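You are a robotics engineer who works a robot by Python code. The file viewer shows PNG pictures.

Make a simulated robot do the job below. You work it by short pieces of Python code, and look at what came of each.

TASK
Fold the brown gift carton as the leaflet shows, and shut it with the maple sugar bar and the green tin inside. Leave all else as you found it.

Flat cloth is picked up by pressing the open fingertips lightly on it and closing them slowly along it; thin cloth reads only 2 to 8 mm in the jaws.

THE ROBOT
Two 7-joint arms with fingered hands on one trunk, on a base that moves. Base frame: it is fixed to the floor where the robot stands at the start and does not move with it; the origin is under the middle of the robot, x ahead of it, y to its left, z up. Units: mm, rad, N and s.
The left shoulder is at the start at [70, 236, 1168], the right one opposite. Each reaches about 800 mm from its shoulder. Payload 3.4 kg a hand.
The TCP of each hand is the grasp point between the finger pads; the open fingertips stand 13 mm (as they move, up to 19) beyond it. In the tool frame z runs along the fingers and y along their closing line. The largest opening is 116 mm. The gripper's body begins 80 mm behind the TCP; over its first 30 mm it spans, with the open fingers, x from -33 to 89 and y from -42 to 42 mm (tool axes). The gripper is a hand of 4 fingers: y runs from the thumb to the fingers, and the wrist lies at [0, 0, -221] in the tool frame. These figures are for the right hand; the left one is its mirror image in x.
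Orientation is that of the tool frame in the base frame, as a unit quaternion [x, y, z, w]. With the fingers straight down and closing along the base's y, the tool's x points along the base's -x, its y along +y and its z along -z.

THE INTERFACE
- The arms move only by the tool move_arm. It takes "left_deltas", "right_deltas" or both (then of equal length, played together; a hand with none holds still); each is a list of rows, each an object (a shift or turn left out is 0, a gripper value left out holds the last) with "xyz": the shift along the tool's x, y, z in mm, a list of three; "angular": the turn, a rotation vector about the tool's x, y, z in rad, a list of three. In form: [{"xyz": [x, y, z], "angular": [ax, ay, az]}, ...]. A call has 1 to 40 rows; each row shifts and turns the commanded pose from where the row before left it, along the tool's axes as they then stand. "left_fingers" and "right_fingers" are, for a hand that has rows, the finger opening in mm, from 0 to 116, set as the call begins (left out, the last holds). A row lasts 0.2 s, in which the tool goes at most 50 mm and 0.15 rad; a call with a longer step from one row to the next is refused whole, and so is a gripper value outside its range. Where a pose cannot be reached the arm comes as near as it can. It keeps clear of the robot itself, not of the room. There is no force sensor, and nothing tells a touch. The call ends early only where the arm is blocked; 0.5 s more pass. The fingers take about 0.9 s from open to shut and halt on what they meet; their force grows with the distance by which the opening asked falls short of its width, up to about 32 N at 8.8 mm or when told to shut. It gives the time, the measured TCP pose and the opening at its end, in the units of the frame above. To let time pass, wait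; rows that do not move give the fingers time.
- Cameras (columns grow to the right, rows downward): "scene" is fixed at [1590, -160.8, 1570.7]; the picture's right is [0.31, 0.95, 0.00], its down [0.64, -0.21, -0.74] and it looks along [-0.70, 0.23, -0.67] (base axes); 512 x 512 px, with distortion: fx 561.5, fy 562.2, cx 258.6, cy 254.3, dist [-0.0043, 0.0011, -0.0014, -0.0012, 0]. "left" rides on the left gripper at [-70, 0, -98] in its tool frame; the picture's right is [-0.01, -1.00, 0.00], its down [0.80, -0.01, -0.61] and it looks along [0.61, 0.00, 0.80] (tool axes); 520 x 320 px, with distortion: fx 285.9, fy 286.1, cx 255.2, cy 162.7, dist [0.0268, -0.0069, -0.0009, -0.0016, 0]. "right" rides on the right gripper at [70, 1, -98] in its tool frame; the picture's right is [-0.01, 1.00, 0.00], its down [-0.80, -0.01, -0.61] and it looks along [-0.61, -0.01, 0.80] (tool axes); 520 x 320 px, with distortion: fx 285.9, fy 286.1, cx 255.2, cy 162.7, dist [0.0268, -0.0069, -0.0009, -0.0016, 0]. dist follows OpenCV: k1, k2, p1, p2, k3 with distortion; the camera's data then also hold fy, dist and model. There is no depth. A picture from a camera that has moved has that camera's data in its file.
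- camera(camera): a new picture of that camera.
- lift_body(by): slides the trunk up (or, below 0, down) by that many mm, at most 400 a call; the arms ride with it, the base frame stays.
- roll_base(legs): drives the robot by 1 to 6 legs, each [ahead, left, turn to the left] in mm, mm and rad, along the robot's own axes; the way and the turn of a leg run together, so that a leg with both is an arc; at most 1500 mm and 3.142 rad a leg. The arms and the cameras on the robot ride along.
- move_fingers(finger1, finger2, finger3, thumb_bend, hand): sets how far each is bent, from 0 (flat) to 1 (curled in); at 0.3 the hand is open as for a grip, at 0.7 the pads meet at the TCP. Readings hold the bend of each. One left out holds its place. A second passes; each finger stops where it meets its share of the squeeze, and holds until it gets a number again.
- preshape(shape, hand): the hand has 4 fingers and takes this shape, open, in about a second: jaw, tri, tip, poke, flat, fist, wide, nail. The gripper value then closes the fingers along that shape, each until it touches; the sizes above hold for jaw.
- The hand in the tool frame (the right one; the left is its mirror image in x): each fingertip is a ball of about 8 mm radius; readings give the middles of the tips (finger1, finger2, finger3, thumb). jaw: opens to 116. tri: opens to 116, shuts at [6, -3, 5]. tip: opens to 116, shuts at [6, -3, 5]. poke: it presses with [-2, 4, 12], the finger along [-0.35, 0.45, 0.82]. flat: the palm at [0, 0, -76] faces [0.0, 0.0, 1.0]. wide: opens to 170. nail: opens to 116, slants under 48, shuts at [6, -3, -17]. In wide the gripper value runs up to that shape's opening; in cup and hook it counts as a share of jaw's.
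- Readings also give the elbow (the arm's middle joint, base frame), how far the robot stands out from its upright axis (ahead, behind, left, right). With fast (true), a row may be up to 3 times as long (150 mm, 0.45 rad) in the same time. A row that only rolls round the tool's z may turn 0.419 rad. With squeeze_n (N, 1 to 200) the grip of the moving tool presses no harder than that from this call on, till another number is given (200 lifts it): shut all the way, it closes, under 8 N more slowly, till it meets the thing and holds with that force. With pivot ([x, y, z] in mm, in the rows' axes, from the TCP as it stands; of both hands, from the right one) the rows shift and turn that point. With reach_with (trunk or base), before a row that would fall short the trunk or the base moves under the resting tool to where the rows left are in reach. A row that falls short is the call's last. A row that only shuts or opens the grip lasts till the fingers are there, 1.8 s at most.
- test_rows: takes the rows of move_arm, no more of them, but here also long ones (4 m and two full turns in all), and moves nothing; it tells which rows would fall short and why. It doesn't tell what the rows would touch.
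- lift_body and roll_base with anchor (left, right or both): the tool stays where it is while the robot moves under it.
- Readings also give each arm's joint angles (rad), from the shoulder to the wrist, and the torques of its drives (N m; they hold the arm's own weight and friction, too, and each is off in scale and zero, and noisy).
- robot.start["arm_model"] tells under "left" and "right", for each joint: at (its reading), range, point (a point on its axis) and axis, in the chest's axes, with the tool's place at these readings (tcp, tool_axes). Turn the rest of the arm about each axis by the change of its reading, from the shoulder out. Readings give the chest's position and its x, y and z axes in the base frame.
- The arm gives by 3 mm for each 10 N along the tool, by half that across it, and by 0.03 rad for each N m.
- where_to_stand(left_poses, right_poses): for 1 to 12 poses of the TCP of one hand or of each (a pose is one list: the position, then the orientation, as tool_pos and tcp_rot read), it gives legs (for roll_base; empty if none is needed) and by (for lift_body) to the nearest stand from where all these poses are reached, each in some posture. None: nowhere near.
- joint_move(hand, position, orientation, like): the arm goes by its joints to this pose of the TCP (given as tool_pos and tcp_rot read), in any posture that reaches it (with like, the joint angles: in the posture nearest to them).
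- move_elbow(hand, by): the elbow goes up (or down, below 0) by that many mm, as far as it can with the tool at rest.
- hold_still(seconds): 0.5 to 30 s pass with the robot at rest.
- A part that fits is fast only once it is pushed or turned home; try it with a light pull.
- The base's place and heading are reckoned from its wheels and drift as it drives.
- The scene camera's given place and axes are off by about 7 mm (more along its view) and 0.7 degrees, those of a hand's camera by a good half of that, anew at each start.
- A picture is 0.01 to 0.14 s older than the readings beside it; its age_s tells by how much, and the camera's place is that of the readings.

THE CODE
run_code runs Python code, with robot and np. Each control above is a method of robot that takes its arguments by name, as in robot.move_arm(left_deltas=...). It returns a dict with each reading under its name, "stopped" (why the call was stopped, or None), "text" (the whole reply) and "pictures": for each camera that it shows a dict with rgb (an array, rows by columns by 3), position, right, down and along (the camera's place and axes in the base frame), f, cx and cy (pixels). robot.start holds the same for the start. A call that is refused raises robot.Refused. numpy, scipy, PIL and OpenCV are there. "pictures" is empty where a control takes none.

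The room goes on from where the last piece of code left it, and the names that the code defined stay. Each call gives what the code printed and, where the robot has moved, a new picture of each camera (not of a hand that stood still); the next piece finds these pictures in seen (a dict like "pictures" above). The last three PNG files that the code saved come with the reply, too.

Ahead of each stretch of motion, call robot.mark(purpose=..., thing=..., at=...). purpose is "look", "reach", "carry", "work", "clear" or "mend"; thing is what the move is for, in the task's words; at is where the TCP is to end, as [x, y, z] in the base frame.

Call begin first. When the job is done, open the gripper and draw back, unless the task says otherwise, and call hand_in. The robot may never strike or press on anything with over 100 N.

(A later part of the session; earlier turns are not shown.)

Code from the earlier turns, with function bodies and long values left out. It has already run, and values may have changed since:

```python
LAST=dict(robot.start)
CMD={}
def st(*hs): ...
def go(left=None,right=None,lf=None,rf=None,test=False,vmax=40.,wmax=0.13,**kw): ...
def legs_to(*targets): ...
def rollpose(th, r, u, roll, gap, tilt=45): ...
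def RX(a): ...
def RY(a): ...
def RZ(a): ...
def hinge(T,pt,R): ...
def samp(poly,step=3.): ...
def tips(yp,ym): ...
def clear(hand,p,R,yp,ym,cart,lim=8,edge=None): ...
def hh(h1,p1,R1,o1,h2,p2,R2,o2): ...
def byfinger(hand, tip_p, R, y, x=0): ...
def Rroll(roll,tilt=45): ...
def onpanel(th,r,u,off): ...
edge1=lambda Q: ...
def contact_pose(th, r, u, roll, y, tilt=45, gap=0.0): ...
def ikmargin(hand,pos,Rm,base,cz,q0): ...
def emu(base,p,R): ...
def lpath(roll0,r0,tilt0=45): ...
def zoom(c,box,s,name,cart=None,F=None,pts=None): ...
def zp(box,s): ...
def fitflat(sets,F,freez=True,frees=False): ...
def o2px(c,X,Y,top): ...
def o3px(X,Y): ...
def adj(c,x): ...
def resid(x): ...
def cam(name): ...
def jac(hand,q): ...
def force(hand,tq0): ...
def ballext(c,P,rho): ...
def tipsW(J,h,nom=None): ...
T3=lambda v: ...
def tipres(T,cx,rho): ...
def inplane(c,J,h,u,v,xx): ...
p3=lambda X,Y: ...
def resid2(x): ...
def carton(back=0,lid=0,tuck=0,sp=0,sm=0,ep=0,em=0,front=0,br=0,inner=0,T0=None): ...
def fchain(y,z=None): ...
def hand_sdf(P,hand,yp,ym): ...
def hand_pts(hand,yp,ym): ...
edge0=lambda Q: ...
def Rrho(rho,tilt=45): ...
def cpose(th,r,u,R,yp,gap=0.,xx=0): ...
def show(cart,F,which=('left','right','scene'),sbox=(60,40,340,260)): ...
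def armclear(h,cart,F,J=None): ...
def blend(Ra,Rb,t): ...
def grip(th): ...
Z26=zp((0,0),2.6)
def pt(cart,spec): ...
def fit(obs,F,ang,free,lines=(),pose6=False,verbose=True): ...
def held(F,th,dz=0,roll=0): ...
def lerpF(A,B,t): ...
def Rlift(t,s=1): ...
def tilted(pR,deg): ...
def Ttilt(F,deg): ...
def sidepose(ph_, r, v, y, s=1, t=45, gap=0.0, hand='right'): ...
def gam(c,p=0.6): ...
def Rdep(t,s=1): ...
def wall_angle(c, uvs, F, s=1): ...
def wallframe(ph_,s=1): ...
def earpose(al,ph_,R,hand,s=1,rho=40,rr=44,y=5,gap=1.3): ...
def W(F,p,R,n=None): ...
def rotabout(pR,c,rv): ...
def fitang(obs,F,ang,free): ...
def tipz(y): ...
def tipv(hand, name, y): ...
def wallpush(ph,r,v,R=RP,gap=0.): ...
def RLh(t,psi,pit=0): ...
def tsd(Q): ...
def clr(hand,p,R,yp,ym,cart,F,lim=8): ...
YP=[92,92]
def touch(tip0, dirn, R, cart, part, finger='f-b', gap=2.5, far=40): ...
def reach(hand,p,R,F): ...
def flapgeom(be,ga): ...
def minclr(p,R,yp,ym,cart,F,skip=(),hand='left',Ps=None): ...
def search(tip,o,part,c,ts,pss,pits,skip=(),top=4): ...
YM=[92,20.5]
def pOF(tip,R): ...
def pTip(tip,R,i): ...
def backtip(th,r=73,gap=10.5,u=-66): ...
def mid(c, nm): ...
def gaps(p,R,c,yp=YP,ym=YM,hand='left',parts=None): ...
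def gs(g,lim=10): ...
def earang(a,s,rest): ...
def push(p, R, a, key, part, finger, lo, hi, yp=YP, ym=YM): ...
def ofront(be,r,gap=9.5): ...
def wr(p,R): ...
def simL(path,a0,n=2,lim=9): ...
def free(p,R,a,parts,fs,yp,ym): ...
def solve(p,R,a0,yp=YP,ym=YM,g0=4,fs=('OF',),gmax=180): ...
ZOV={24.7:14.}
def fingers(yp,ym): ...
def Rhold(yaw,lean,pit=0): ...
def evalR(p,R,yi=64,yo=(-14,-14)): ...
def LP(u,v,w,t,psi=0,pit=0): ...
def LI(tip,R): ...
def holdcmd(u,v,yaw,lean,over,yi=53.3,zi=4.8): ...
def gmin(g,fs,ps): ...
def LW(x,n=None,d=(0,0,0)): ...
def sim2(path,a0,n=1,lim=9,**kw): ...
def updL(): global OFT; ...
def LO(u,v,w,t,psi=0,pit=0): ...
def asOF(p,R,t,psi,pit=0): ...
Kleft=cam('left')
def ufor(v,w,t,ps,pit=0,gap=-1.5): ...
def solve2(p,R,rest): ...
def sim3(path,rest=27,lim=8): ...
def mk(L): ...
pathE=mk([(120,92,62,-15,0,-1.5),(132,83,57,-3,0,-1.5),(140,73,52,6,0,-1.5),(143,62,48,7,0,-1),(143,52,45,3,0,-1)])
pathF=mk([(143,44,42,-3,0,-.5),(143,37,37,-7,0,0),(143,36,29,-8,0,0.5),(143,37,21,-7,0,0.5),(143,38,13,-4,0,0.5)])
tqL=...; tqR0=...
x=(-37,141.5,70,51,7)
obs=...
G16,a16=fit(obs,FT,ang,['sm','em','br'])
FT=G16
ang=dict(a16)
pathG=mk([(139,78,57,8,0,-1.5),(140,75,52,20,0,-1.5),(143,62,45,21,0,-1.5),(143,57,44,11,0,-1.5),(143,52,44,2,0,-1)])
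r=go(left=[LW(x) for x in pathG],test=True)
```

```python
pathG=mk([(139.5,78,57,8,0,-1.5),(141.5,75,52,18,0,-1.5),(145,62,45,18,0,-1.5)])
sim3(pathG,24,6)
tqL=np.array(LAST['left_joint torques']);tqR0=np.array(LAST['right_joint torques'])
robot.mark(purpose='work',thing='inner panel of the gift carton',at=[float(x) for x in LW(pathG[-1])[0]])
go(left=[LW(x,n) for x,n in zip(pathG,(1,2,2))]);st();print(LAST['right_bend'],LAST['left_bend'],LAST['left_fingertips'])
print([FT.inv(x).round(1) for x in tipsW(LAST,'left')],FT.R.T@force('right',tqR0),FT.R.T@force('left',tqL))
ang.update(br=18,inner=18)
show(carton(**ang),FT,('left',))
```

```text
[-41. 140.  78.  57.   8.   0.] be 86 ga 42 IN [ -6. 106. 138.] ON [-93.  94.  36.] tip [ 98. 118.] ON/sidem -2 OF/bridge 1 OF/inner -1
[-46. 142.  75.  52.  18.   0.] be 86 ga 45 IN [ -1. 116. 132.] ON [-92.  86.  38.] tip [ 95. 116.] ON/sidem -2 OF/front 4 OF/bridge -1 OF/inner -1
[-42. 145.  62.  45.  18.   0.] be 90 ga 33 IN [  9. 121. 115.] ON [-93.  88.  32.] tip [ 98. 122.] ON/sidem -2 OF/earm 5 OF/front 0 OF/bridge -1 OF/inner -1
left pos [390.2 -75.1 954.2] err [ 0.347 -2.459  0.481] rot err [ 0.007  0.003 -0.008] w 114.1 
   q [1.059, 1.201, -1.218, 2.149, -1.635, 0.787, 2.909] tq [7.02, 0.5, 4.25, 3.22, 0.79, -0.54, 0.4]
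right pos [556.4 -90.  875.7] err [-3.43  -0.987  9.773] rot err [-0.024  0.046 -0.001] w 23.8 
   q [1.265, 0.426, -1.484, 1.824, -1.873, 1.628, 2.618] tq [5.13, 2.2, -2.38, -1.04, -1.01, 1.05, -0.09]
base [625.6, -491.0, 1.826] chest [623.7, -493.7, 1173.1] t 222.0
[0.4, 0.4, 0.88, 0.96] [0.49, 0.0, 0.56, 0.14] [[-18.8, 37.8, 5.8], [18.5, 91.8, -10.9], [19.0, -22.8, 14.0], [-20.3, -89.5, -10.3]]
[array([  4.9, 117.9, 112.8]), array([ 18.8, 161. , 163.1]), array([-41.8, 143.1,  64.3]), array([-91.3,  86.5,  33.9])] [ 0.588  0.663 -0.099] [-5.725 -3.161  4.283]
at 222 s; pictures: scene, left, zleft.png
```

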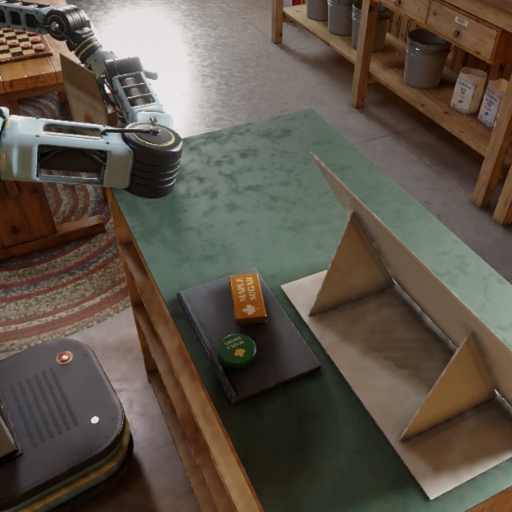

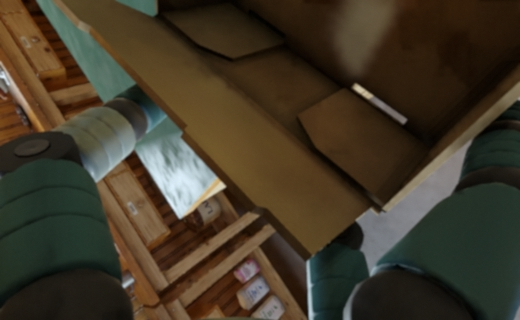

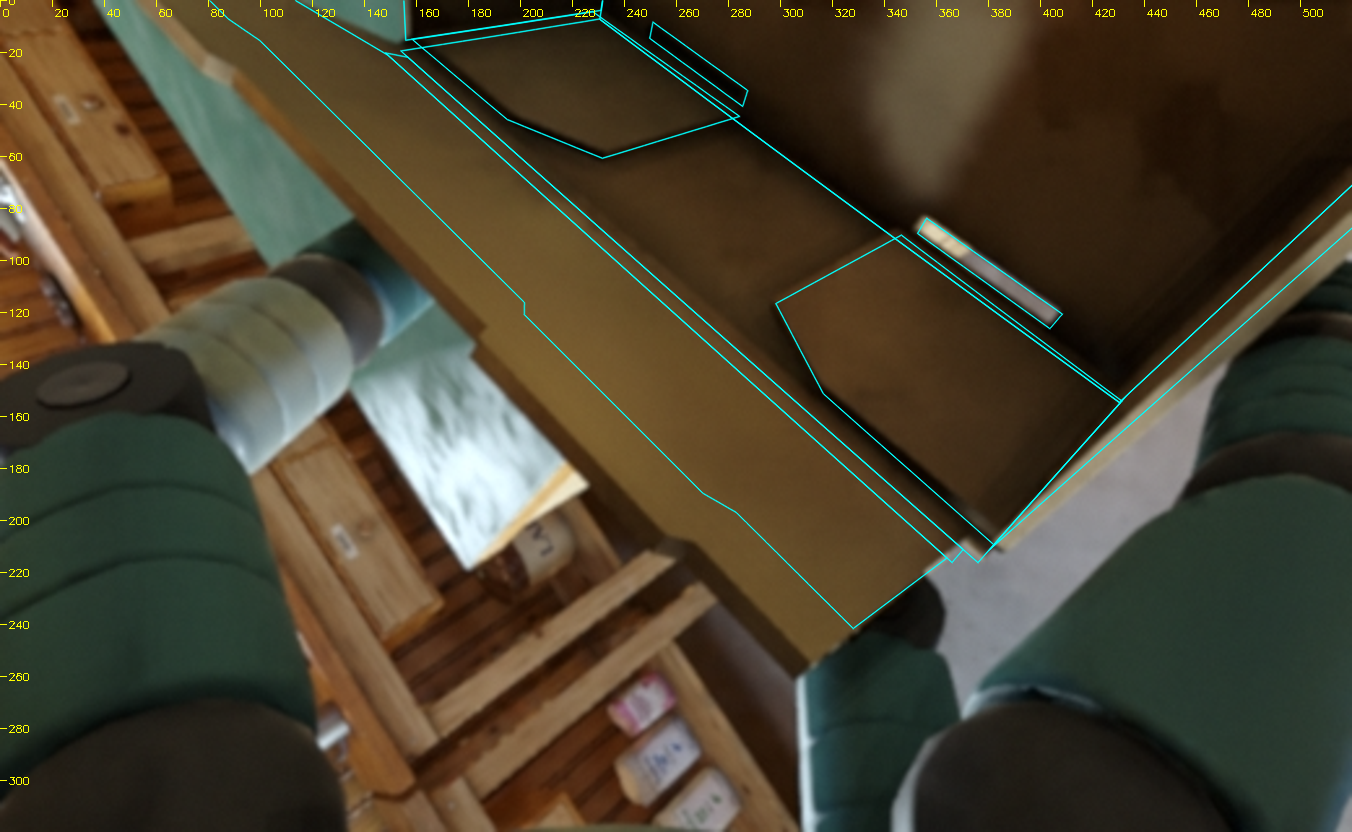

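```python
updL();YM[0]=91.;ZOV[91.]=-10.7;INT=np.array([-19,YP[0],ZOV[YP[0]]])
pathF=mk([(144,57,44,9,0,-1),(143.5,51,44,1,0,-1),(143,44,42,-4,0,-.5),(143,38,37,-7,0,0),(143,37,29,-8,0,0.5),(143,38,21,-7,0,0.5),(143,38,13,-4,0,0.5),(143.5,36,4,-1,0,1),(144,32,-4,3,0,2)])
sim3(pathF,24,7)
r=go(left=[LW(x) for x in pathF],test=True)
```

```text
OF cmd [-41.3 145.4  63.7] now [array([  4.9, 117.9, 112.8]), array([ 18.8, 161. , 163.1]), array([-41.8, 143.1,  64.3]), array([-91.3,  86.5,  33.9])] psi 18.0
[-34. 144.  57.  44.   9.   0.] be 90 ga 42 IN [ 10. 112. 105.] ON [-94.  96.  27.] tip [ 90. 116.] ON/sidem -1 OF/earm 3 OF/front -1 OF/bridge -1 IN/inner 1 ON/inner 4 OF/inner -1
[-28. 144.  51.  44.   1.   0.] be 90 ga 51 IN [ 11. 106.  99.] ON [-94. 104.  21.] tip [ 82. 108.] ON/sidem -1 OF/earm 3 OF/front -1 OF/bridge -0 IN/inner -1 ON/inner 6 OF/inner 2
[-24. 143.  44.  42.  -4.   0.] be 90 ga 66 IN [ 13. 102.  91.] ON [-95. 110.  16.] tip [73. 94.] ON/sidem -1 OF/earm 4 OF/front 1 OF/bridge 1 IN/inner 0 ON/inner 5 OF/inner 4
[-22. 143.  38.  37.  -7.   0.] be 88 ga 84 IN [ 16. 100.  81.] ON [-96. 114.  16.] tip [70. 77.] ON/sidem -0 OF/earm 4 OF/front -1 OF/bridge 0 IN/inner -0 ON/inner 3 OF/inner 4
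[-25. 143.  37.  29.  -8.   0.] be 88 ga 96 IN [18. 98. 74.] ON [-102.  115.   25.] tip [69. 63.] ON/sidem 0 OF/earm 4 OF/front -1 OF/bridge 0 IN/inner -1 ON/inner 5 OF/inner 5
[-26. 143.  38.  21.  -7.   0.] be 90 ga 105 IN [22. 99. 67.] ON [-104.  114.   37.] tip [68. 51.] ON/sidem 0 OF/earm 4 OF/front 1 OF/bridge 1 IN/inner -1 ON/inner 5 OF/inner 7
[-28. 143.  38.  13.  -4.   0.] be 90 ga 123 IN [ 26. 101.  60.] ON [-104.  110.   47.] tip [76. 32.] ON/sidem 0 OF/earm 3 OF/front -0 OF/bridge 0 IN/inner 0 OF/inner 6
[-31. 144.  36.   4.  -1.   0.] be 90 ga 144 IN [ 28. 104.  48.] ON [-102.  107.   56.] tip [91. 15.] IF/sidep 5 IF/earp 5 ON/sidem 1 OF/earm 3 IF/front 1 OF/front -0 IF/bridge 1 OF/bridge 0 IN/inner 0 IF/inner 6 OF/inner 6
[-36. 144.  32.  -4.   3.   0.] be 90 ga 162 IN [ 26. 109.  36.] ON [-102.  102.   62.] tip [108.   5.] ON/sidem 2 OF/earm 3 IF/front 6 OF/front -0 IF/bridge 7 OF/bridge 0 IN/inner 0 OF/inner 7
16 rows: every row is in reach
left fingertips at the last pose, as now bent (base frame): [[450.0, -68.0, 899.0], [481.0, -9.0, 913.0], [378.0, -64.0, 895.0], [339.0, -129.0, 924.0]]
at 222 s; pictures: scene
```

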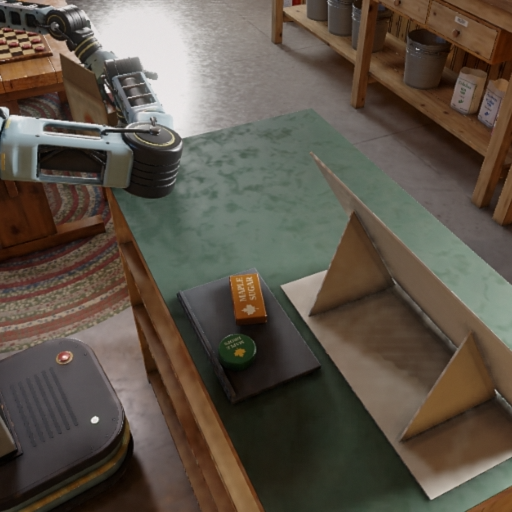

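```python
DL=np.array([-0.5,1.3,0])
tqL=np.array(LAST['left_joint torques']);tqR0=np.array(LAST['right_joint torques'])
robot.mark(purpose='work',thing='inner panel of the gift carton',at=[float(x) for x in LW(pathF[3])[0]])
go(left=[LW(x,n,DL) for x,n in zip(pathF[:4],(2,2,2,2))]);st();print(LAST['right_bend'],LAST['left_bend'],LAST['left_fingertips'])
print([FT.inv(x).round(1) for x in tipsW(LAST,'left')],FT.R.T@force('right',tqR0),FT.R.T@force('left',tqL))
ang.update(br=41,inner=41)
show(carton(**ang),FT,('left','right'))
```

```text
left pos [405.8 -72.7 927.6] err [ 0.866 -1.596  0.698] rot err [ 0.003 -0.004 -0.002] w 117.5 
   q [1.147, 0.981, -1.272, 1.864, -1.374, 1.082, 2.368] tq [8.21, 0.47, 3.66, 2.26, 0.15, 0.15, 0.21]
right pos [556.6 -90.  875.7] err [-3.23  -0.987  9.773] rot err [-0.022  0.045 -0.001] w 23.8 
   q [1.265, 0.426, -1.484, 1.824, -1.873, 1.63, 2.62] tq [5.15, 1.51, -2.38, -1.42, -0.95, 1.3, -0.1]
base [625.6, -491.0, 1.826] chest [624.2, -494.9, 1173.2] t 224.3
[0.4, 0.4, 0.88, 0.96] [0.49, 0.0, 0.56, 0.0] [[-18.3, 39.5, 5.1], [18.5, 91.8, -10.9], [18.7, -24.1, 14.3], [-18.8, -91.9, -12.1]]
[array([17. , 99.8, 83.4]), array([ 53.2, 132.3, 127.9]), array([-23.1, 142.1,  37.7]), array([-97.2, 113.6,  17.5])] [-0.393  0.633 -0.606] [ 2.919 -0.548  0.383]
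at 224 s; pictures: scene, left, zleft.png, zright.png
```

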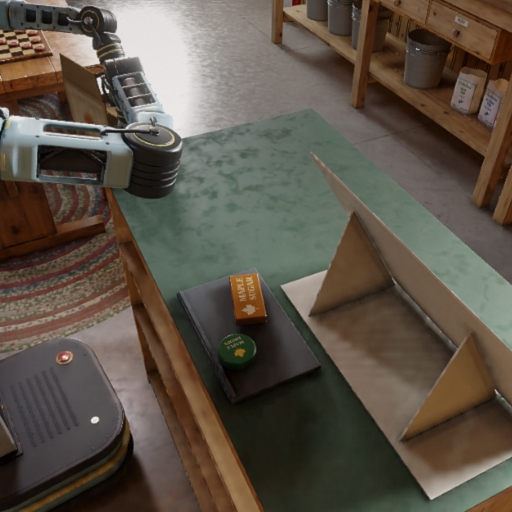

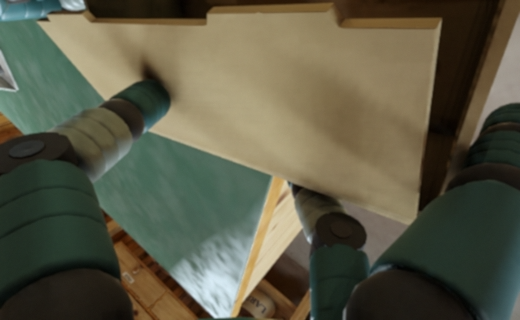

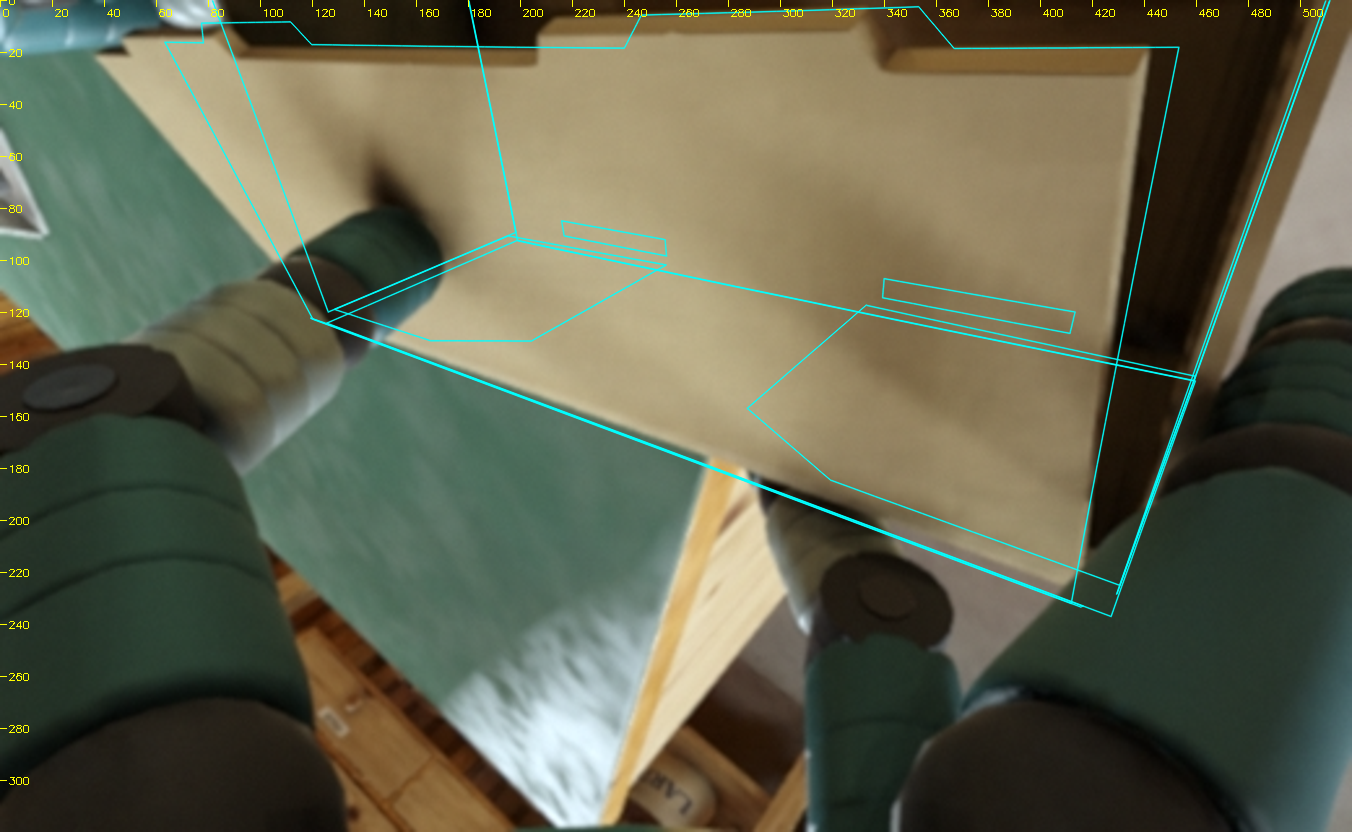

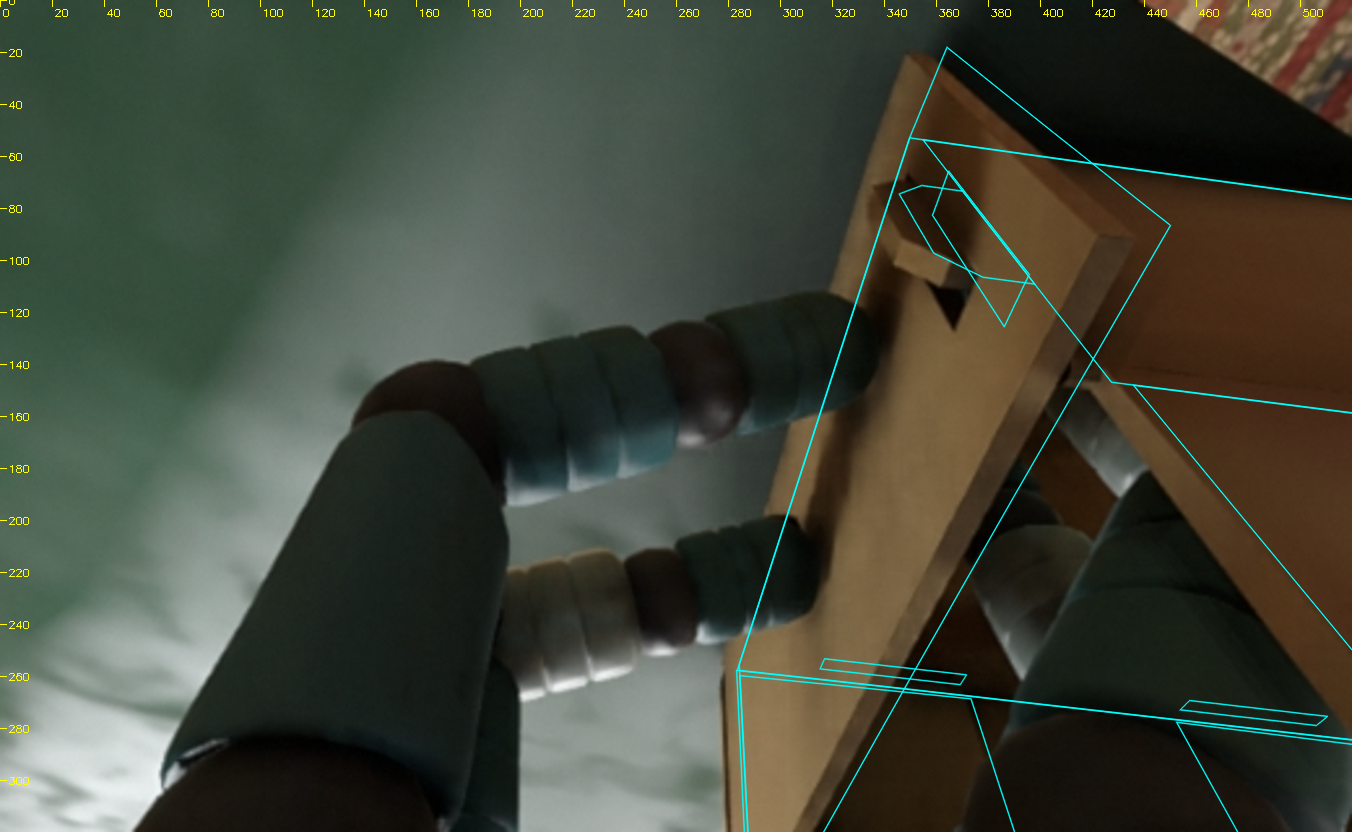

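```python
DL=np.array([0,1.3,-0.5])
go(left=[LW(x,2,DL) for x in pathF[4:7]]);st();print(LAST['right_bend'],LAST['left_bend'],LAST['left_fingertips'])
print([FT.inv(x).round(1) for x in tipsW(LAST,'left')],FT.R.T@force('right',tqR0),FT.R.T@force('left',tqL))
ang.update(br=60,inner=60)
show(carton(**ang),FT,('left','right'))
```

```text
left pos [410.8 -72.2 923. ] err [ 1.864 -2.712  2.73 ] rot err [ 0.003 -0.013 -0.013] w 115.7 
   q [1.34, 0.757, -1.403, 1.831, -1.634, 1.401, 2.721] tq [9.43, -0.2, 3.8, 1.68, 0.26, 0.22, 0.39]
right pos [556.7 -89.9 875.7] err [-3.13  -0.887  9.773] rot err [-0.024  0.046 -0.003] w 23.8 
   q [1.265, 0.426, -1.484, 1.824, -1.873, 1.63, 2.62] tq [5.13, 2.5, -2.61, -1.09, -1.08, 1.39, -0.06]
base [625.6, -491.0, 1.826] chest [623.9, -494.0, 1172.7] t 226.0
[0.4, 0.4, 0.88, 0.96] [0.49, 0.0, 0.55, 0.0] [[-18.9, 38.5, 5.9], [18.5, 91.8, -10.9], [18.7, -25.5, 13.4], [-17.9, -91.7, -11.2]]
[array([26.8, 98.5, 62.5]), array([ 77.5, 131.9,  91.4]), array([-30.2, 141. ,  39.9]), array([-103.2,  110.3,   48.1])] [-1.302  0.406 -0.214] [ 3.149 -1.09  -2.404]
at 226 s; pictures: scene, left, zleft.png, zright.png
```

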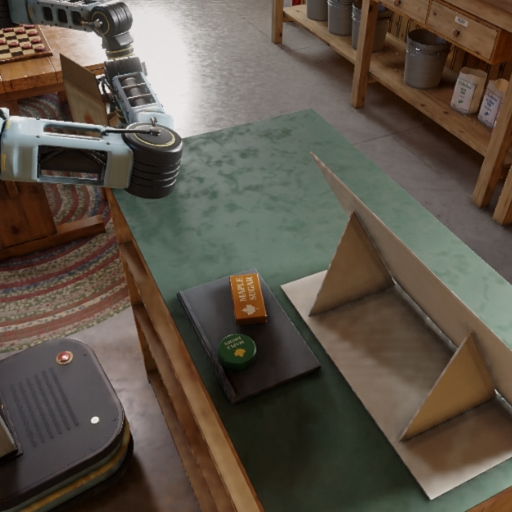

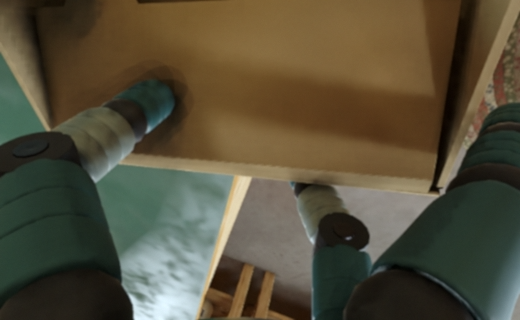

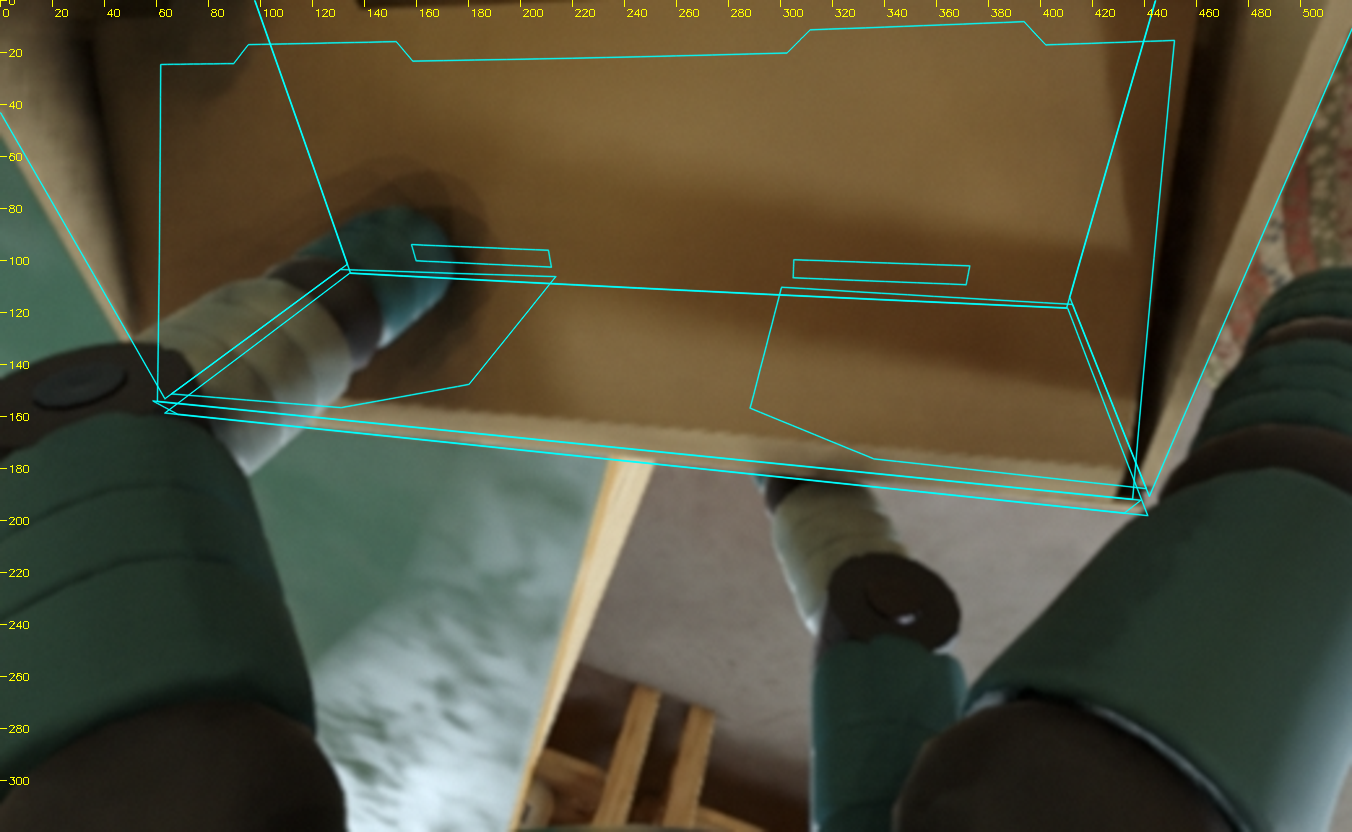

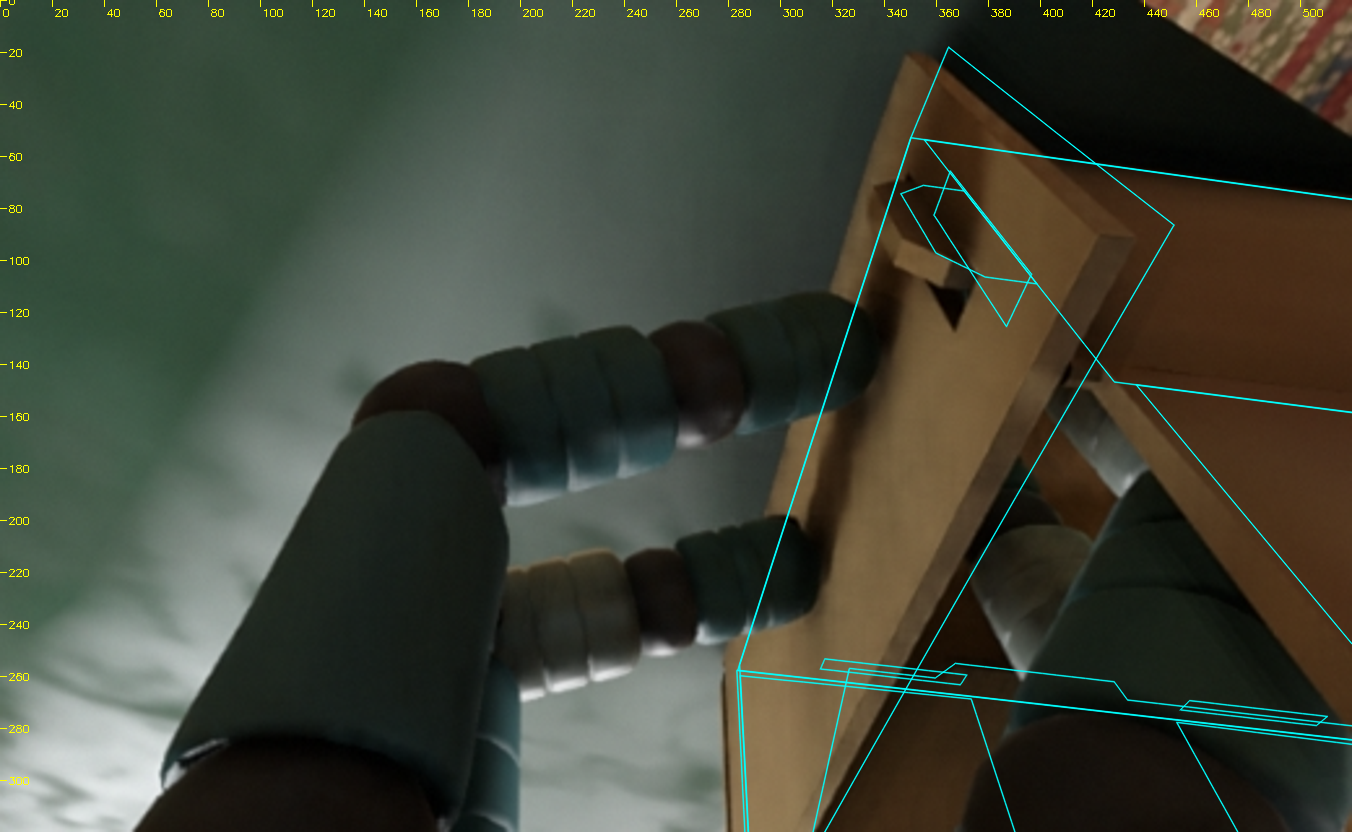

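```python
updL();INT=np.array([-19,YP[0],ZOV[YP[0]]]);IFT=np.array([19,92,-11.])
print(LAST["left joints allow a turn about the tool's z of"])
P1=[(-33,144,36,4,0,0),(-40,144,31,-3,3,0),(-44,143.5,28,-4,8,0),(-48,143,28,-4,13,0)]
sim3(P1,24,5)
r=go(left=[LW(x) for x in P1],test=True)
def LF(u,v,w,t,psi,pit=0):
    R=RLh(t,psi,pit);p=np.array([u,v,w])-R@IFT;return asOF(p,R,t,psi,pit)
P2=[(-36,144,36,4,1,0),LF(72,146,52,-3,1),LF(68,144,48,-4,-7),LF(66,143,48,-4,-15)]
sim3(P2,24,5)
r=go(left=[LW(x) for x in P2],test=True)
```

```text
OF cmd [-31.3 144.5  37.5] now [array([26.8, 98.5, 62.5]), array([ 77.5, 131.9,  91.4]), array([-30.2, 141. ,  39.9]), array([-103.2,  110.3,   48.1])] psi -4.0
[5.585, -0.175]
[-33 144  36   4   0   0] be 90 ga 147 IN [ 30. 106.  48.] ON [-101.  106.   56.] tip [94. 13.] ON/sidem -0 OF/earm 4 IF/front 3 OF/front 0 IF/bridge 3 OF/bridge 0 IN/inner 0
[-40 144  31  -3   3   0] be 90 ga 162 IN [ 26. 109.  35.] ON [-103.  102.   59.] tip [108.   5.] ON/sidem 2 OF/earm 3 OF/front -0 OF/bridge 0 IN/inner -0
[-44. 144.  28.  -4.   8.   0.] be 90 ga 171 IN [ 25. 115.  31.] ON [-103.   97.   57.] tip [118.   2.] ON/sidem -0 OF/earm 2 OF/front -2 IN/bridge 1 OF/bridge -1 IN/inner -1
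[-48 143  28  -4  13   0] be 90 ga 171 IN [ 23. 120.  31.] ON [-102.   91.   57.] tip [118.   2.] IN/earp -1 ON/sidem -0 OF/earm 1 IN/front 1 OF/front -2 IN/bridge -5 OF/bridge -2 IN/inner -7 OF/inner 5
6 rows: every row is in reach
left fingertips at the last pose, as now bent (base frame): [[442.0, -60.0, 895.0], [462.0, 4.0, 908.0], [369.0, -69.0, 891.0], [341.0, -139.0, 921.0]]
[-36 144  36   4   1   0] be 90 ga 147 IN [ 28. 107.  48.] ON [-103.  105.   56.] tip [94. 13.] ON/sidem 2 OF/earm 3 IF/front 4 OF/front -0 IF/bridge 5 OF/bridge 0 IN/inner -0
[-47. 144.  34.  -3.   1.   0.] be 90 ga 156 IN [ 18. 107.  38.] ON [-111.  105.   62.] tip [102.   8.] OF/earm 3 IF/front 3 OF/front 0 IF/bridge 3 OF/bridge 0 IN/inner -1
[-50. 159.  32.  -4.  -7.   0.] be 88 ga 168 IN [  9. 113.  35.] ON [-119.  129.   61.] tip [115.   4.] IF/earp 5 IF/front -0 IF/bridge 0 IN/inner 0
[-49. 174.  32.  -4. -15.   0.] be 88 ga 171 IN [  3. 120.  35.] ON [-121.  154.   61.] tip [118.   3.] IF/earp 4 IF/front -1 IN/bridge 2 IF/bridge 1 IN/inner -5
7 rows: every row is in reach
left fingertips at the last pose, as now bent (base frame): [[424.0, -68.0, 898.0], [472.0, -21.0, 912.0], [355.0, -42.0, 895.0], [298.0, -90.0, 924.0]]
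at 226 s; pictures: scene
```

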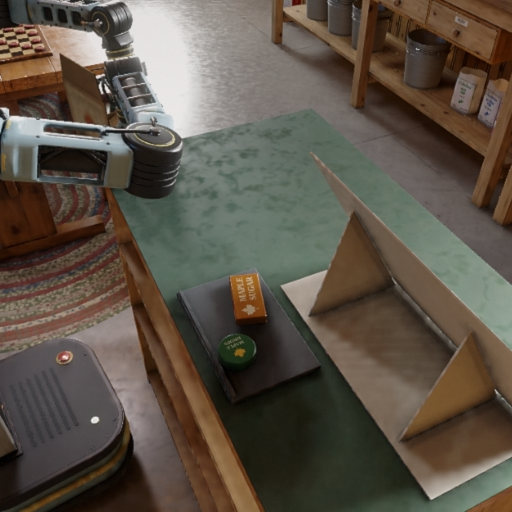

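```python
P2=[(-36,144.5,36,4,1,0),LF(72,146.5,52,-3,1,2),LF(69,144.5,50,-4,-5,4)]
sim3(P2,24,5)
DL=np.array([0,2,-1.])
tqL=np.array(LAST['left_joint torques']);tqR0=np.array(LAST['right_joint torques'])
robot.mark(purpose='work',thing='inner panel of the gift carton',at=[float(x) for x in LW(P2[-1])[0]])
go(left=[LW(x,2,DL) for x in P2]);st();print(LAST['right_bend'],LAST['left_bend'],LAST['left_fingertips'])
print([FT.inv(x).round(1) for x in tipsW(LAST,'left')],FT.R.T@force('right',tqR0),FT.R.T@force('left',tqL))
ang.update(br=82,inner=82)
show(carton(**ang),FT,('left','right'))
```

```text
[-36. 144.  36.   4.   1.   0.] be 90 ga 147 IN [ 28. 107.  48.] ON [-103.  105.   56.] tip [94. 13.] ON/sidem 2 OF/earm 4 IF/front 5 OF/front 0 OF/bridge 1 IN/inner -1
[-47. 145.  34.  -3.   1.   2.] be 90 ga 159 IN [ 18. 108.  37.] ON [-111.  105.   60.] tip [105.   6.] OF/earm 3 IF/front 3 OF/front 0 IF/bridge 3 OF/bridge 1 IN/inner -1
[-49. 156.  34.  -4.  -5.   4.] be 88 ga 165 IN [ 11. 112.  34.] ON [-117.  122.   60.] tip [112.   5.] IF/earp 4 IF/front -1 IF/bridge -1 IN/inner -1
left pos [394.1 -66.  908. ] err [ 3.006 -1.609  0.87 ] rot err [-0.006 -0.012  0.006] w 119.7 
   q [1.422, 0.595, -1.527, 1.747, -1.773, 1.592, 2.826] tq [13.2, 1.84, 5.41, -0.49, -1.38, 0.55, -0.14]
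right pos [557.  -89.8 875.7] err [-2.83  -0.787  9.773] rot err [-0.022  0.045 -0.003] w 23.9 
   q [1.265, 0.422, -1.484, 1.822, -1.873, 1.63, 2.621] tq [5.04, 2.48, -2.88, -1.23, -0.87, 2.01, -0.2]
base [625.7, -491.0, 1.826] chest [624.9, -493.0, 1172.7] t 227.8
[0.4, 0.39, 0.88, 0.96] [0.47, 0.0, 0.55, 0.0] [[-19.3, 42.1, 5.7], [19.5, 96.3, -14.9], [18.7, -25.5, 13.4], [-17.9, -91.7, -11.2]]
[array([ 17.2, 111.2,  34.6]), array([ 75.5, 144.3,  54.1]), array([-47.4, 154.7,  33.3]), array([-114.9,  121.8,   59.7])] [-1.831  1.914 -1.139] [ 2.783 -6.533 -4.977]
at 228 s; pictures: scene, left, zleft.png, zright.png
```

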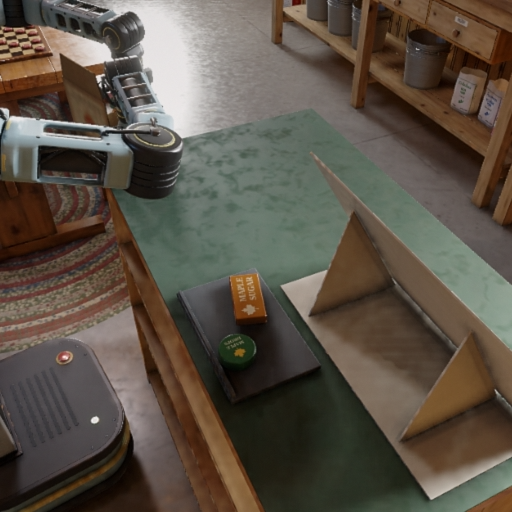

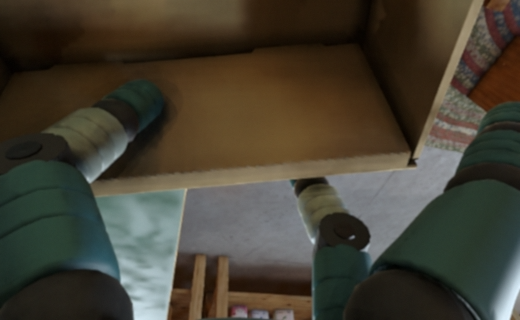

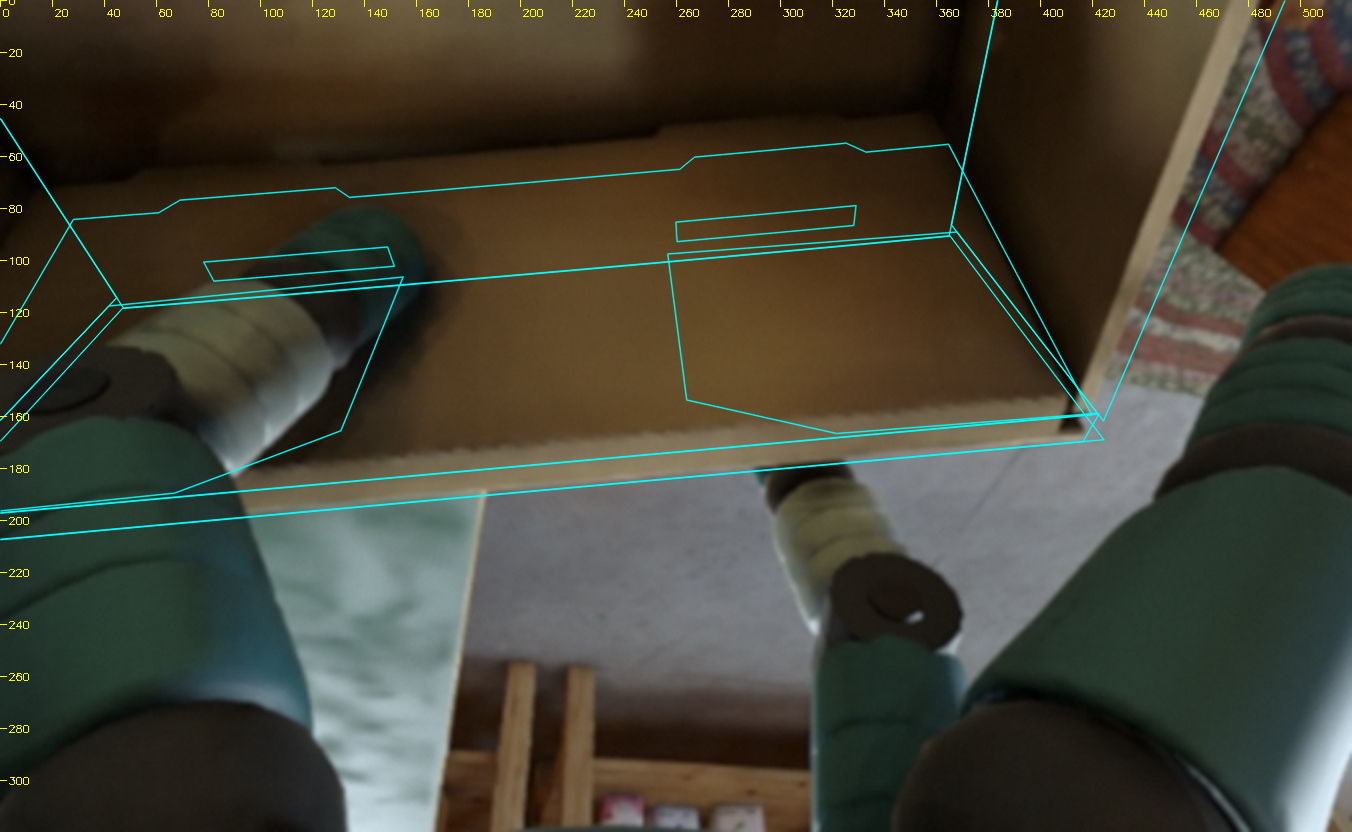

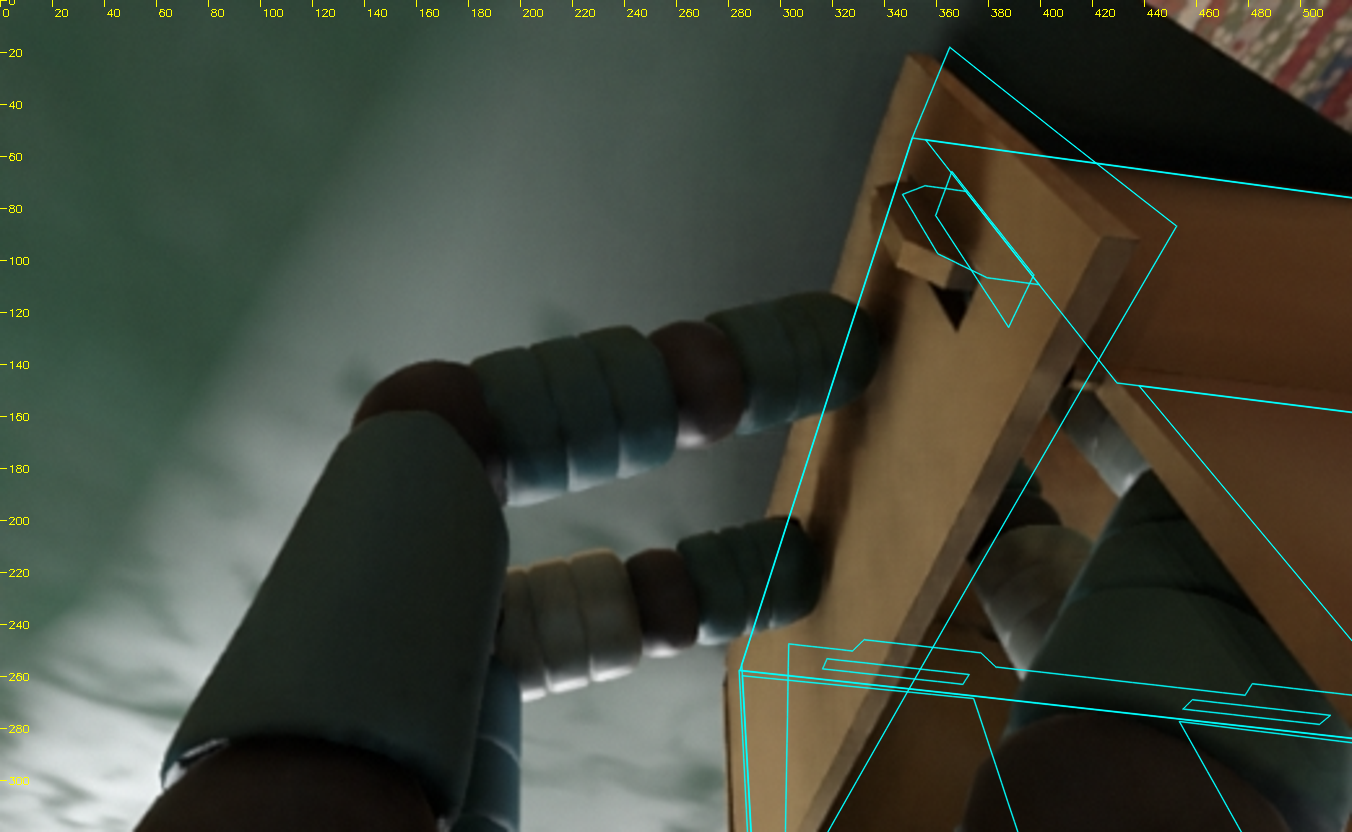

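```python
tqL=np.array(LAST['left_joint torques']);tqR0=np.array(LAST['right_joint torques'])
x=LF(68,143.5,49,-4,-12.5,4)
robot.mark(purpose='work',thing='tabs of the inner panel, into the floor slots',at=[float(x_) for x_ in LW(x)[0]])
go(left=[LW(x,3,DL)]);st();print(LAST['right_bend'],LAST['left_bend'],LAST['left_fingertips'])
print([FT.inv(x).round(1) for x in tipsW(LAST,'left')],FT.R.T@force('right',tqR0),FT.R.T@force('left',tqL))
ang.update(br=88,inner=88)
show(carton(**ang),FT,('left',))
zoom(gam(Kleft,0.55),(0,20,440,220),3.2,'a.png')
```

```text
left pos [389.3 -56.9 907.3] err [ 4.434 -2.11   1.17 ] rot err [-0.001 -0.012  0.01 ] w 122.1 
   q [1.426, 0.599, -1.529, 1.721, -1.78, 1.569, 2.669] tq [11.2, 2.45, 3.7, 0.21, -0.84, 0.91, -0.07]
right pos [557.  -89.8 875.7] err [-2.83  -0.787  9.773] rot err [-0.022  0.045 -0.005] w 23.9 
   q [1.265, 0.422, -1.482, 1.822, -1.873, 1.63, 2.621] tq [5.26, 2.98, -2.95, -0.97, -0.86, 1.75, -0.21]
base [625.6, -490.9, 1.826] chest [624.8, -492.9, 1172.7] t 229.1
[0.4, 0.39, 0.88, 0.96] [0.45, 0.04, 0.55, 0.0] [[-20.1, 45.7, 4.6], [19.1, 87.9, -7.9], [18.9, -26.0, 14.3], [-17.9, -91.7, -11.2]]
[array([ 17.1, 115.1,  34.7]), array([ 66.9, 143.9,  47.4]), array([-45.4, 168.3,  31.8]), array([-116.1,  143.7,   58.6])] [ 0.51  -0.475  0.275] [1.417 2.5   3.227]
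at 229 s; pictures: scene, left, zleft.png, a.png
```

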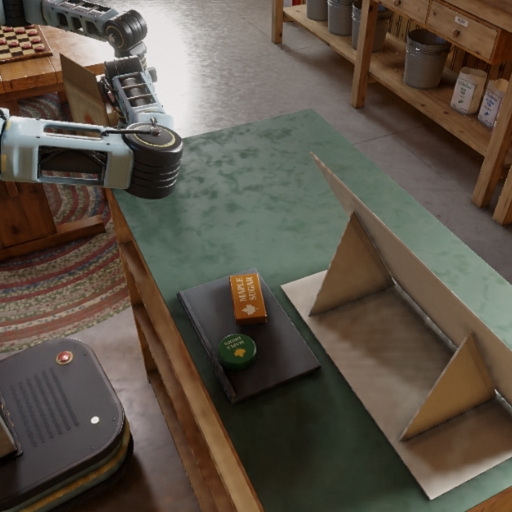

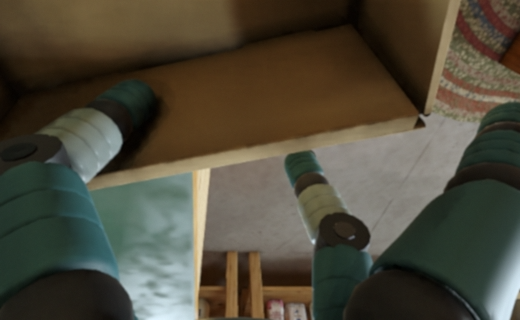

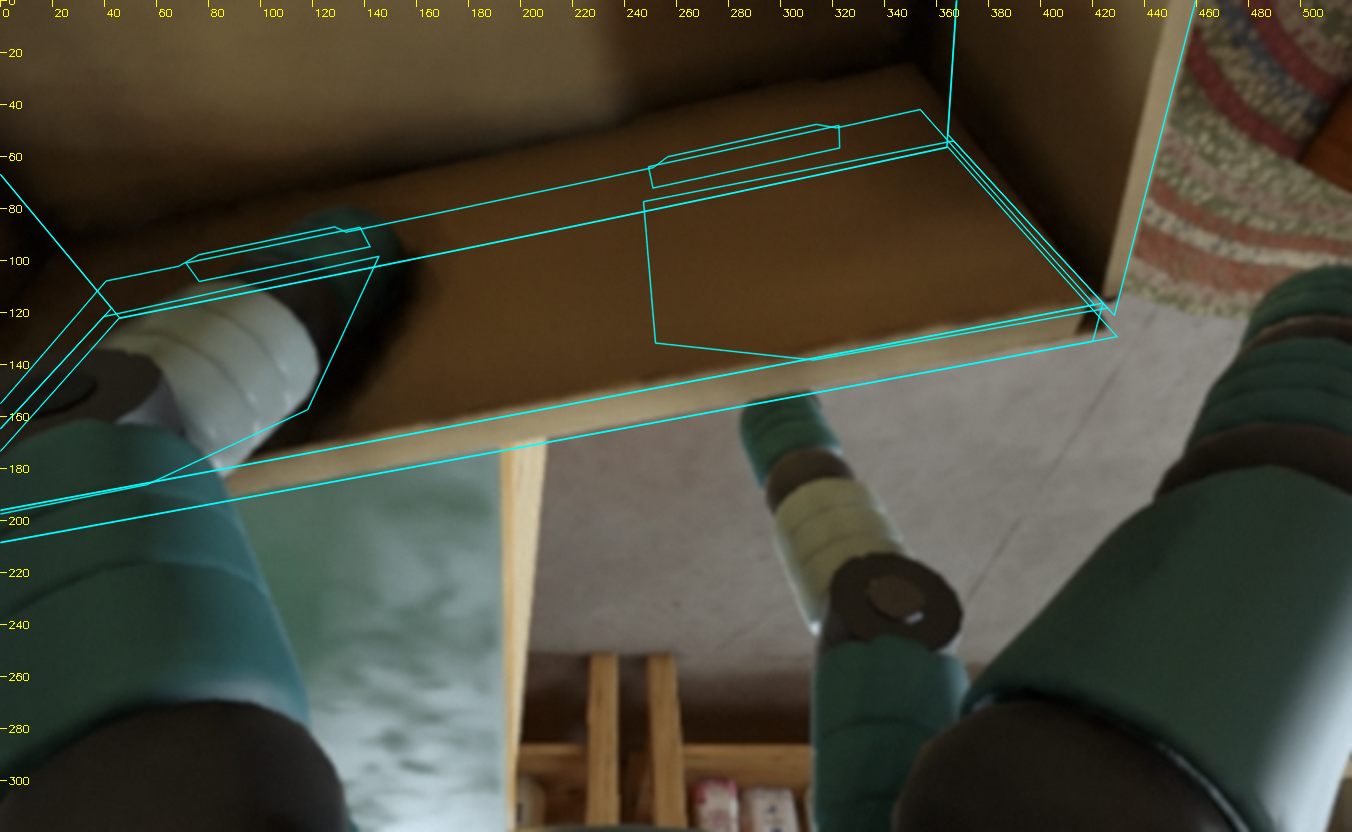

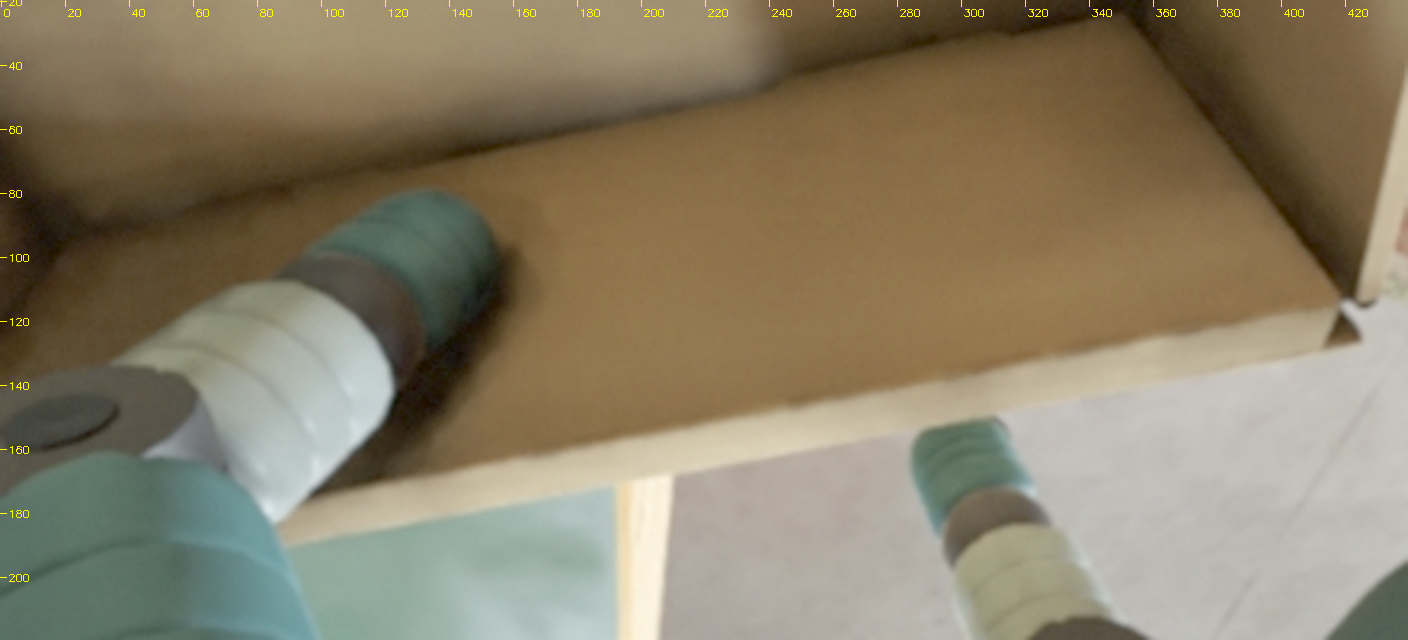

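```python
updL();IFT=np.array([19.1,87.9,-7.9]);INT=np.array([-19.5,YP[0],ZOV[YP[0]]])
pc,Rc=FT.inv(CMD['left'][0]),FT.R.T@CMD['left'][1];if0=pc+Rc@IFT;print(if0)
x=LF(if0[0],if0[1]-1.2,if0[2]-2,-4,-21,5);p,R=LP(*x);print(p+R@INT)
tqL=np.array(LAST['left_joint torques']);tqR0=np.array(LAST['right_joint torques'])
go(left=[LW(x,3)]);st();print(LAST['right_bend'],LAST['left_bend'],LAST['left_fingertips'])
print([FT.inv(x).round(1) for x in tipsW(LAST,'left')],FT.R.T@force('right',tqR0),FT.R.T@force('left',tqL))
ang.update(br=90,inner=90)
show(carton(**ang),FT,('left',))
zoom(gam(Kleft,0.55),(0,0,440,220),3.2,'a.png')
```

```text
OF cmd [-48.3 172.7  31. ] now [array([ 17.1, 115.1,  34.7]), array([ 66.9, 143.9,  47.4]), array([-45.4, 168.3,  31.8]), array([-116.1,  143.7,   58.6])] psi -12.5
[ 63.86  146.721  45.207]
[ 10.262 125.795  30.354]
left pos [385.6 -46.1 907.2] err [ 4.903 -2.812  3.4  ] rot err [-0.009 -0.018  0.036] w 125.6 
   q [1.426, 0.595, -1.532, 1.684, -1.787, 1.541, 2.515] tq [10.97, 1.94, 3.2, -0.43, -1.95, 0.74, -1.08]
right pos [557.  -89.9 875.7] err [-2.83  -0.887  9.773] rot err [-0.023  0.043 -0.005] w 24.4 
   q [1.265, 0.422, -1.484, 1.82, -1.874, 1.628, 2.625] tq [4.89, 2.16, -3.16, -1.31, -0.62, 2.27, -0.28]
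base [625.6, -491.0, 1.826] chest [625.5, -494.6, 1172.4] t 230.2
[0.39, 0.39, 0.88, 0.96] [0.43, 0.04, 0.55, 0.0] [[-18.9, 47.6, 6.6], [19.7, 89.4, -9.3], [18.9, -26.0, 14.3], [-17.9, -91.7, -11.2]]
[array([ 16.7, 122.5,  32.7]), array([ 69.1, 144.1,  49.3]), array([-40.9, 182.3,  31.8]), array([-114.3,  166.3,   57.8])] [-0.999  1.863 -0.697] [-0.473 -4.343  2.976]
at 230 s; pictures: scene, left, zleft.png, a.png
```

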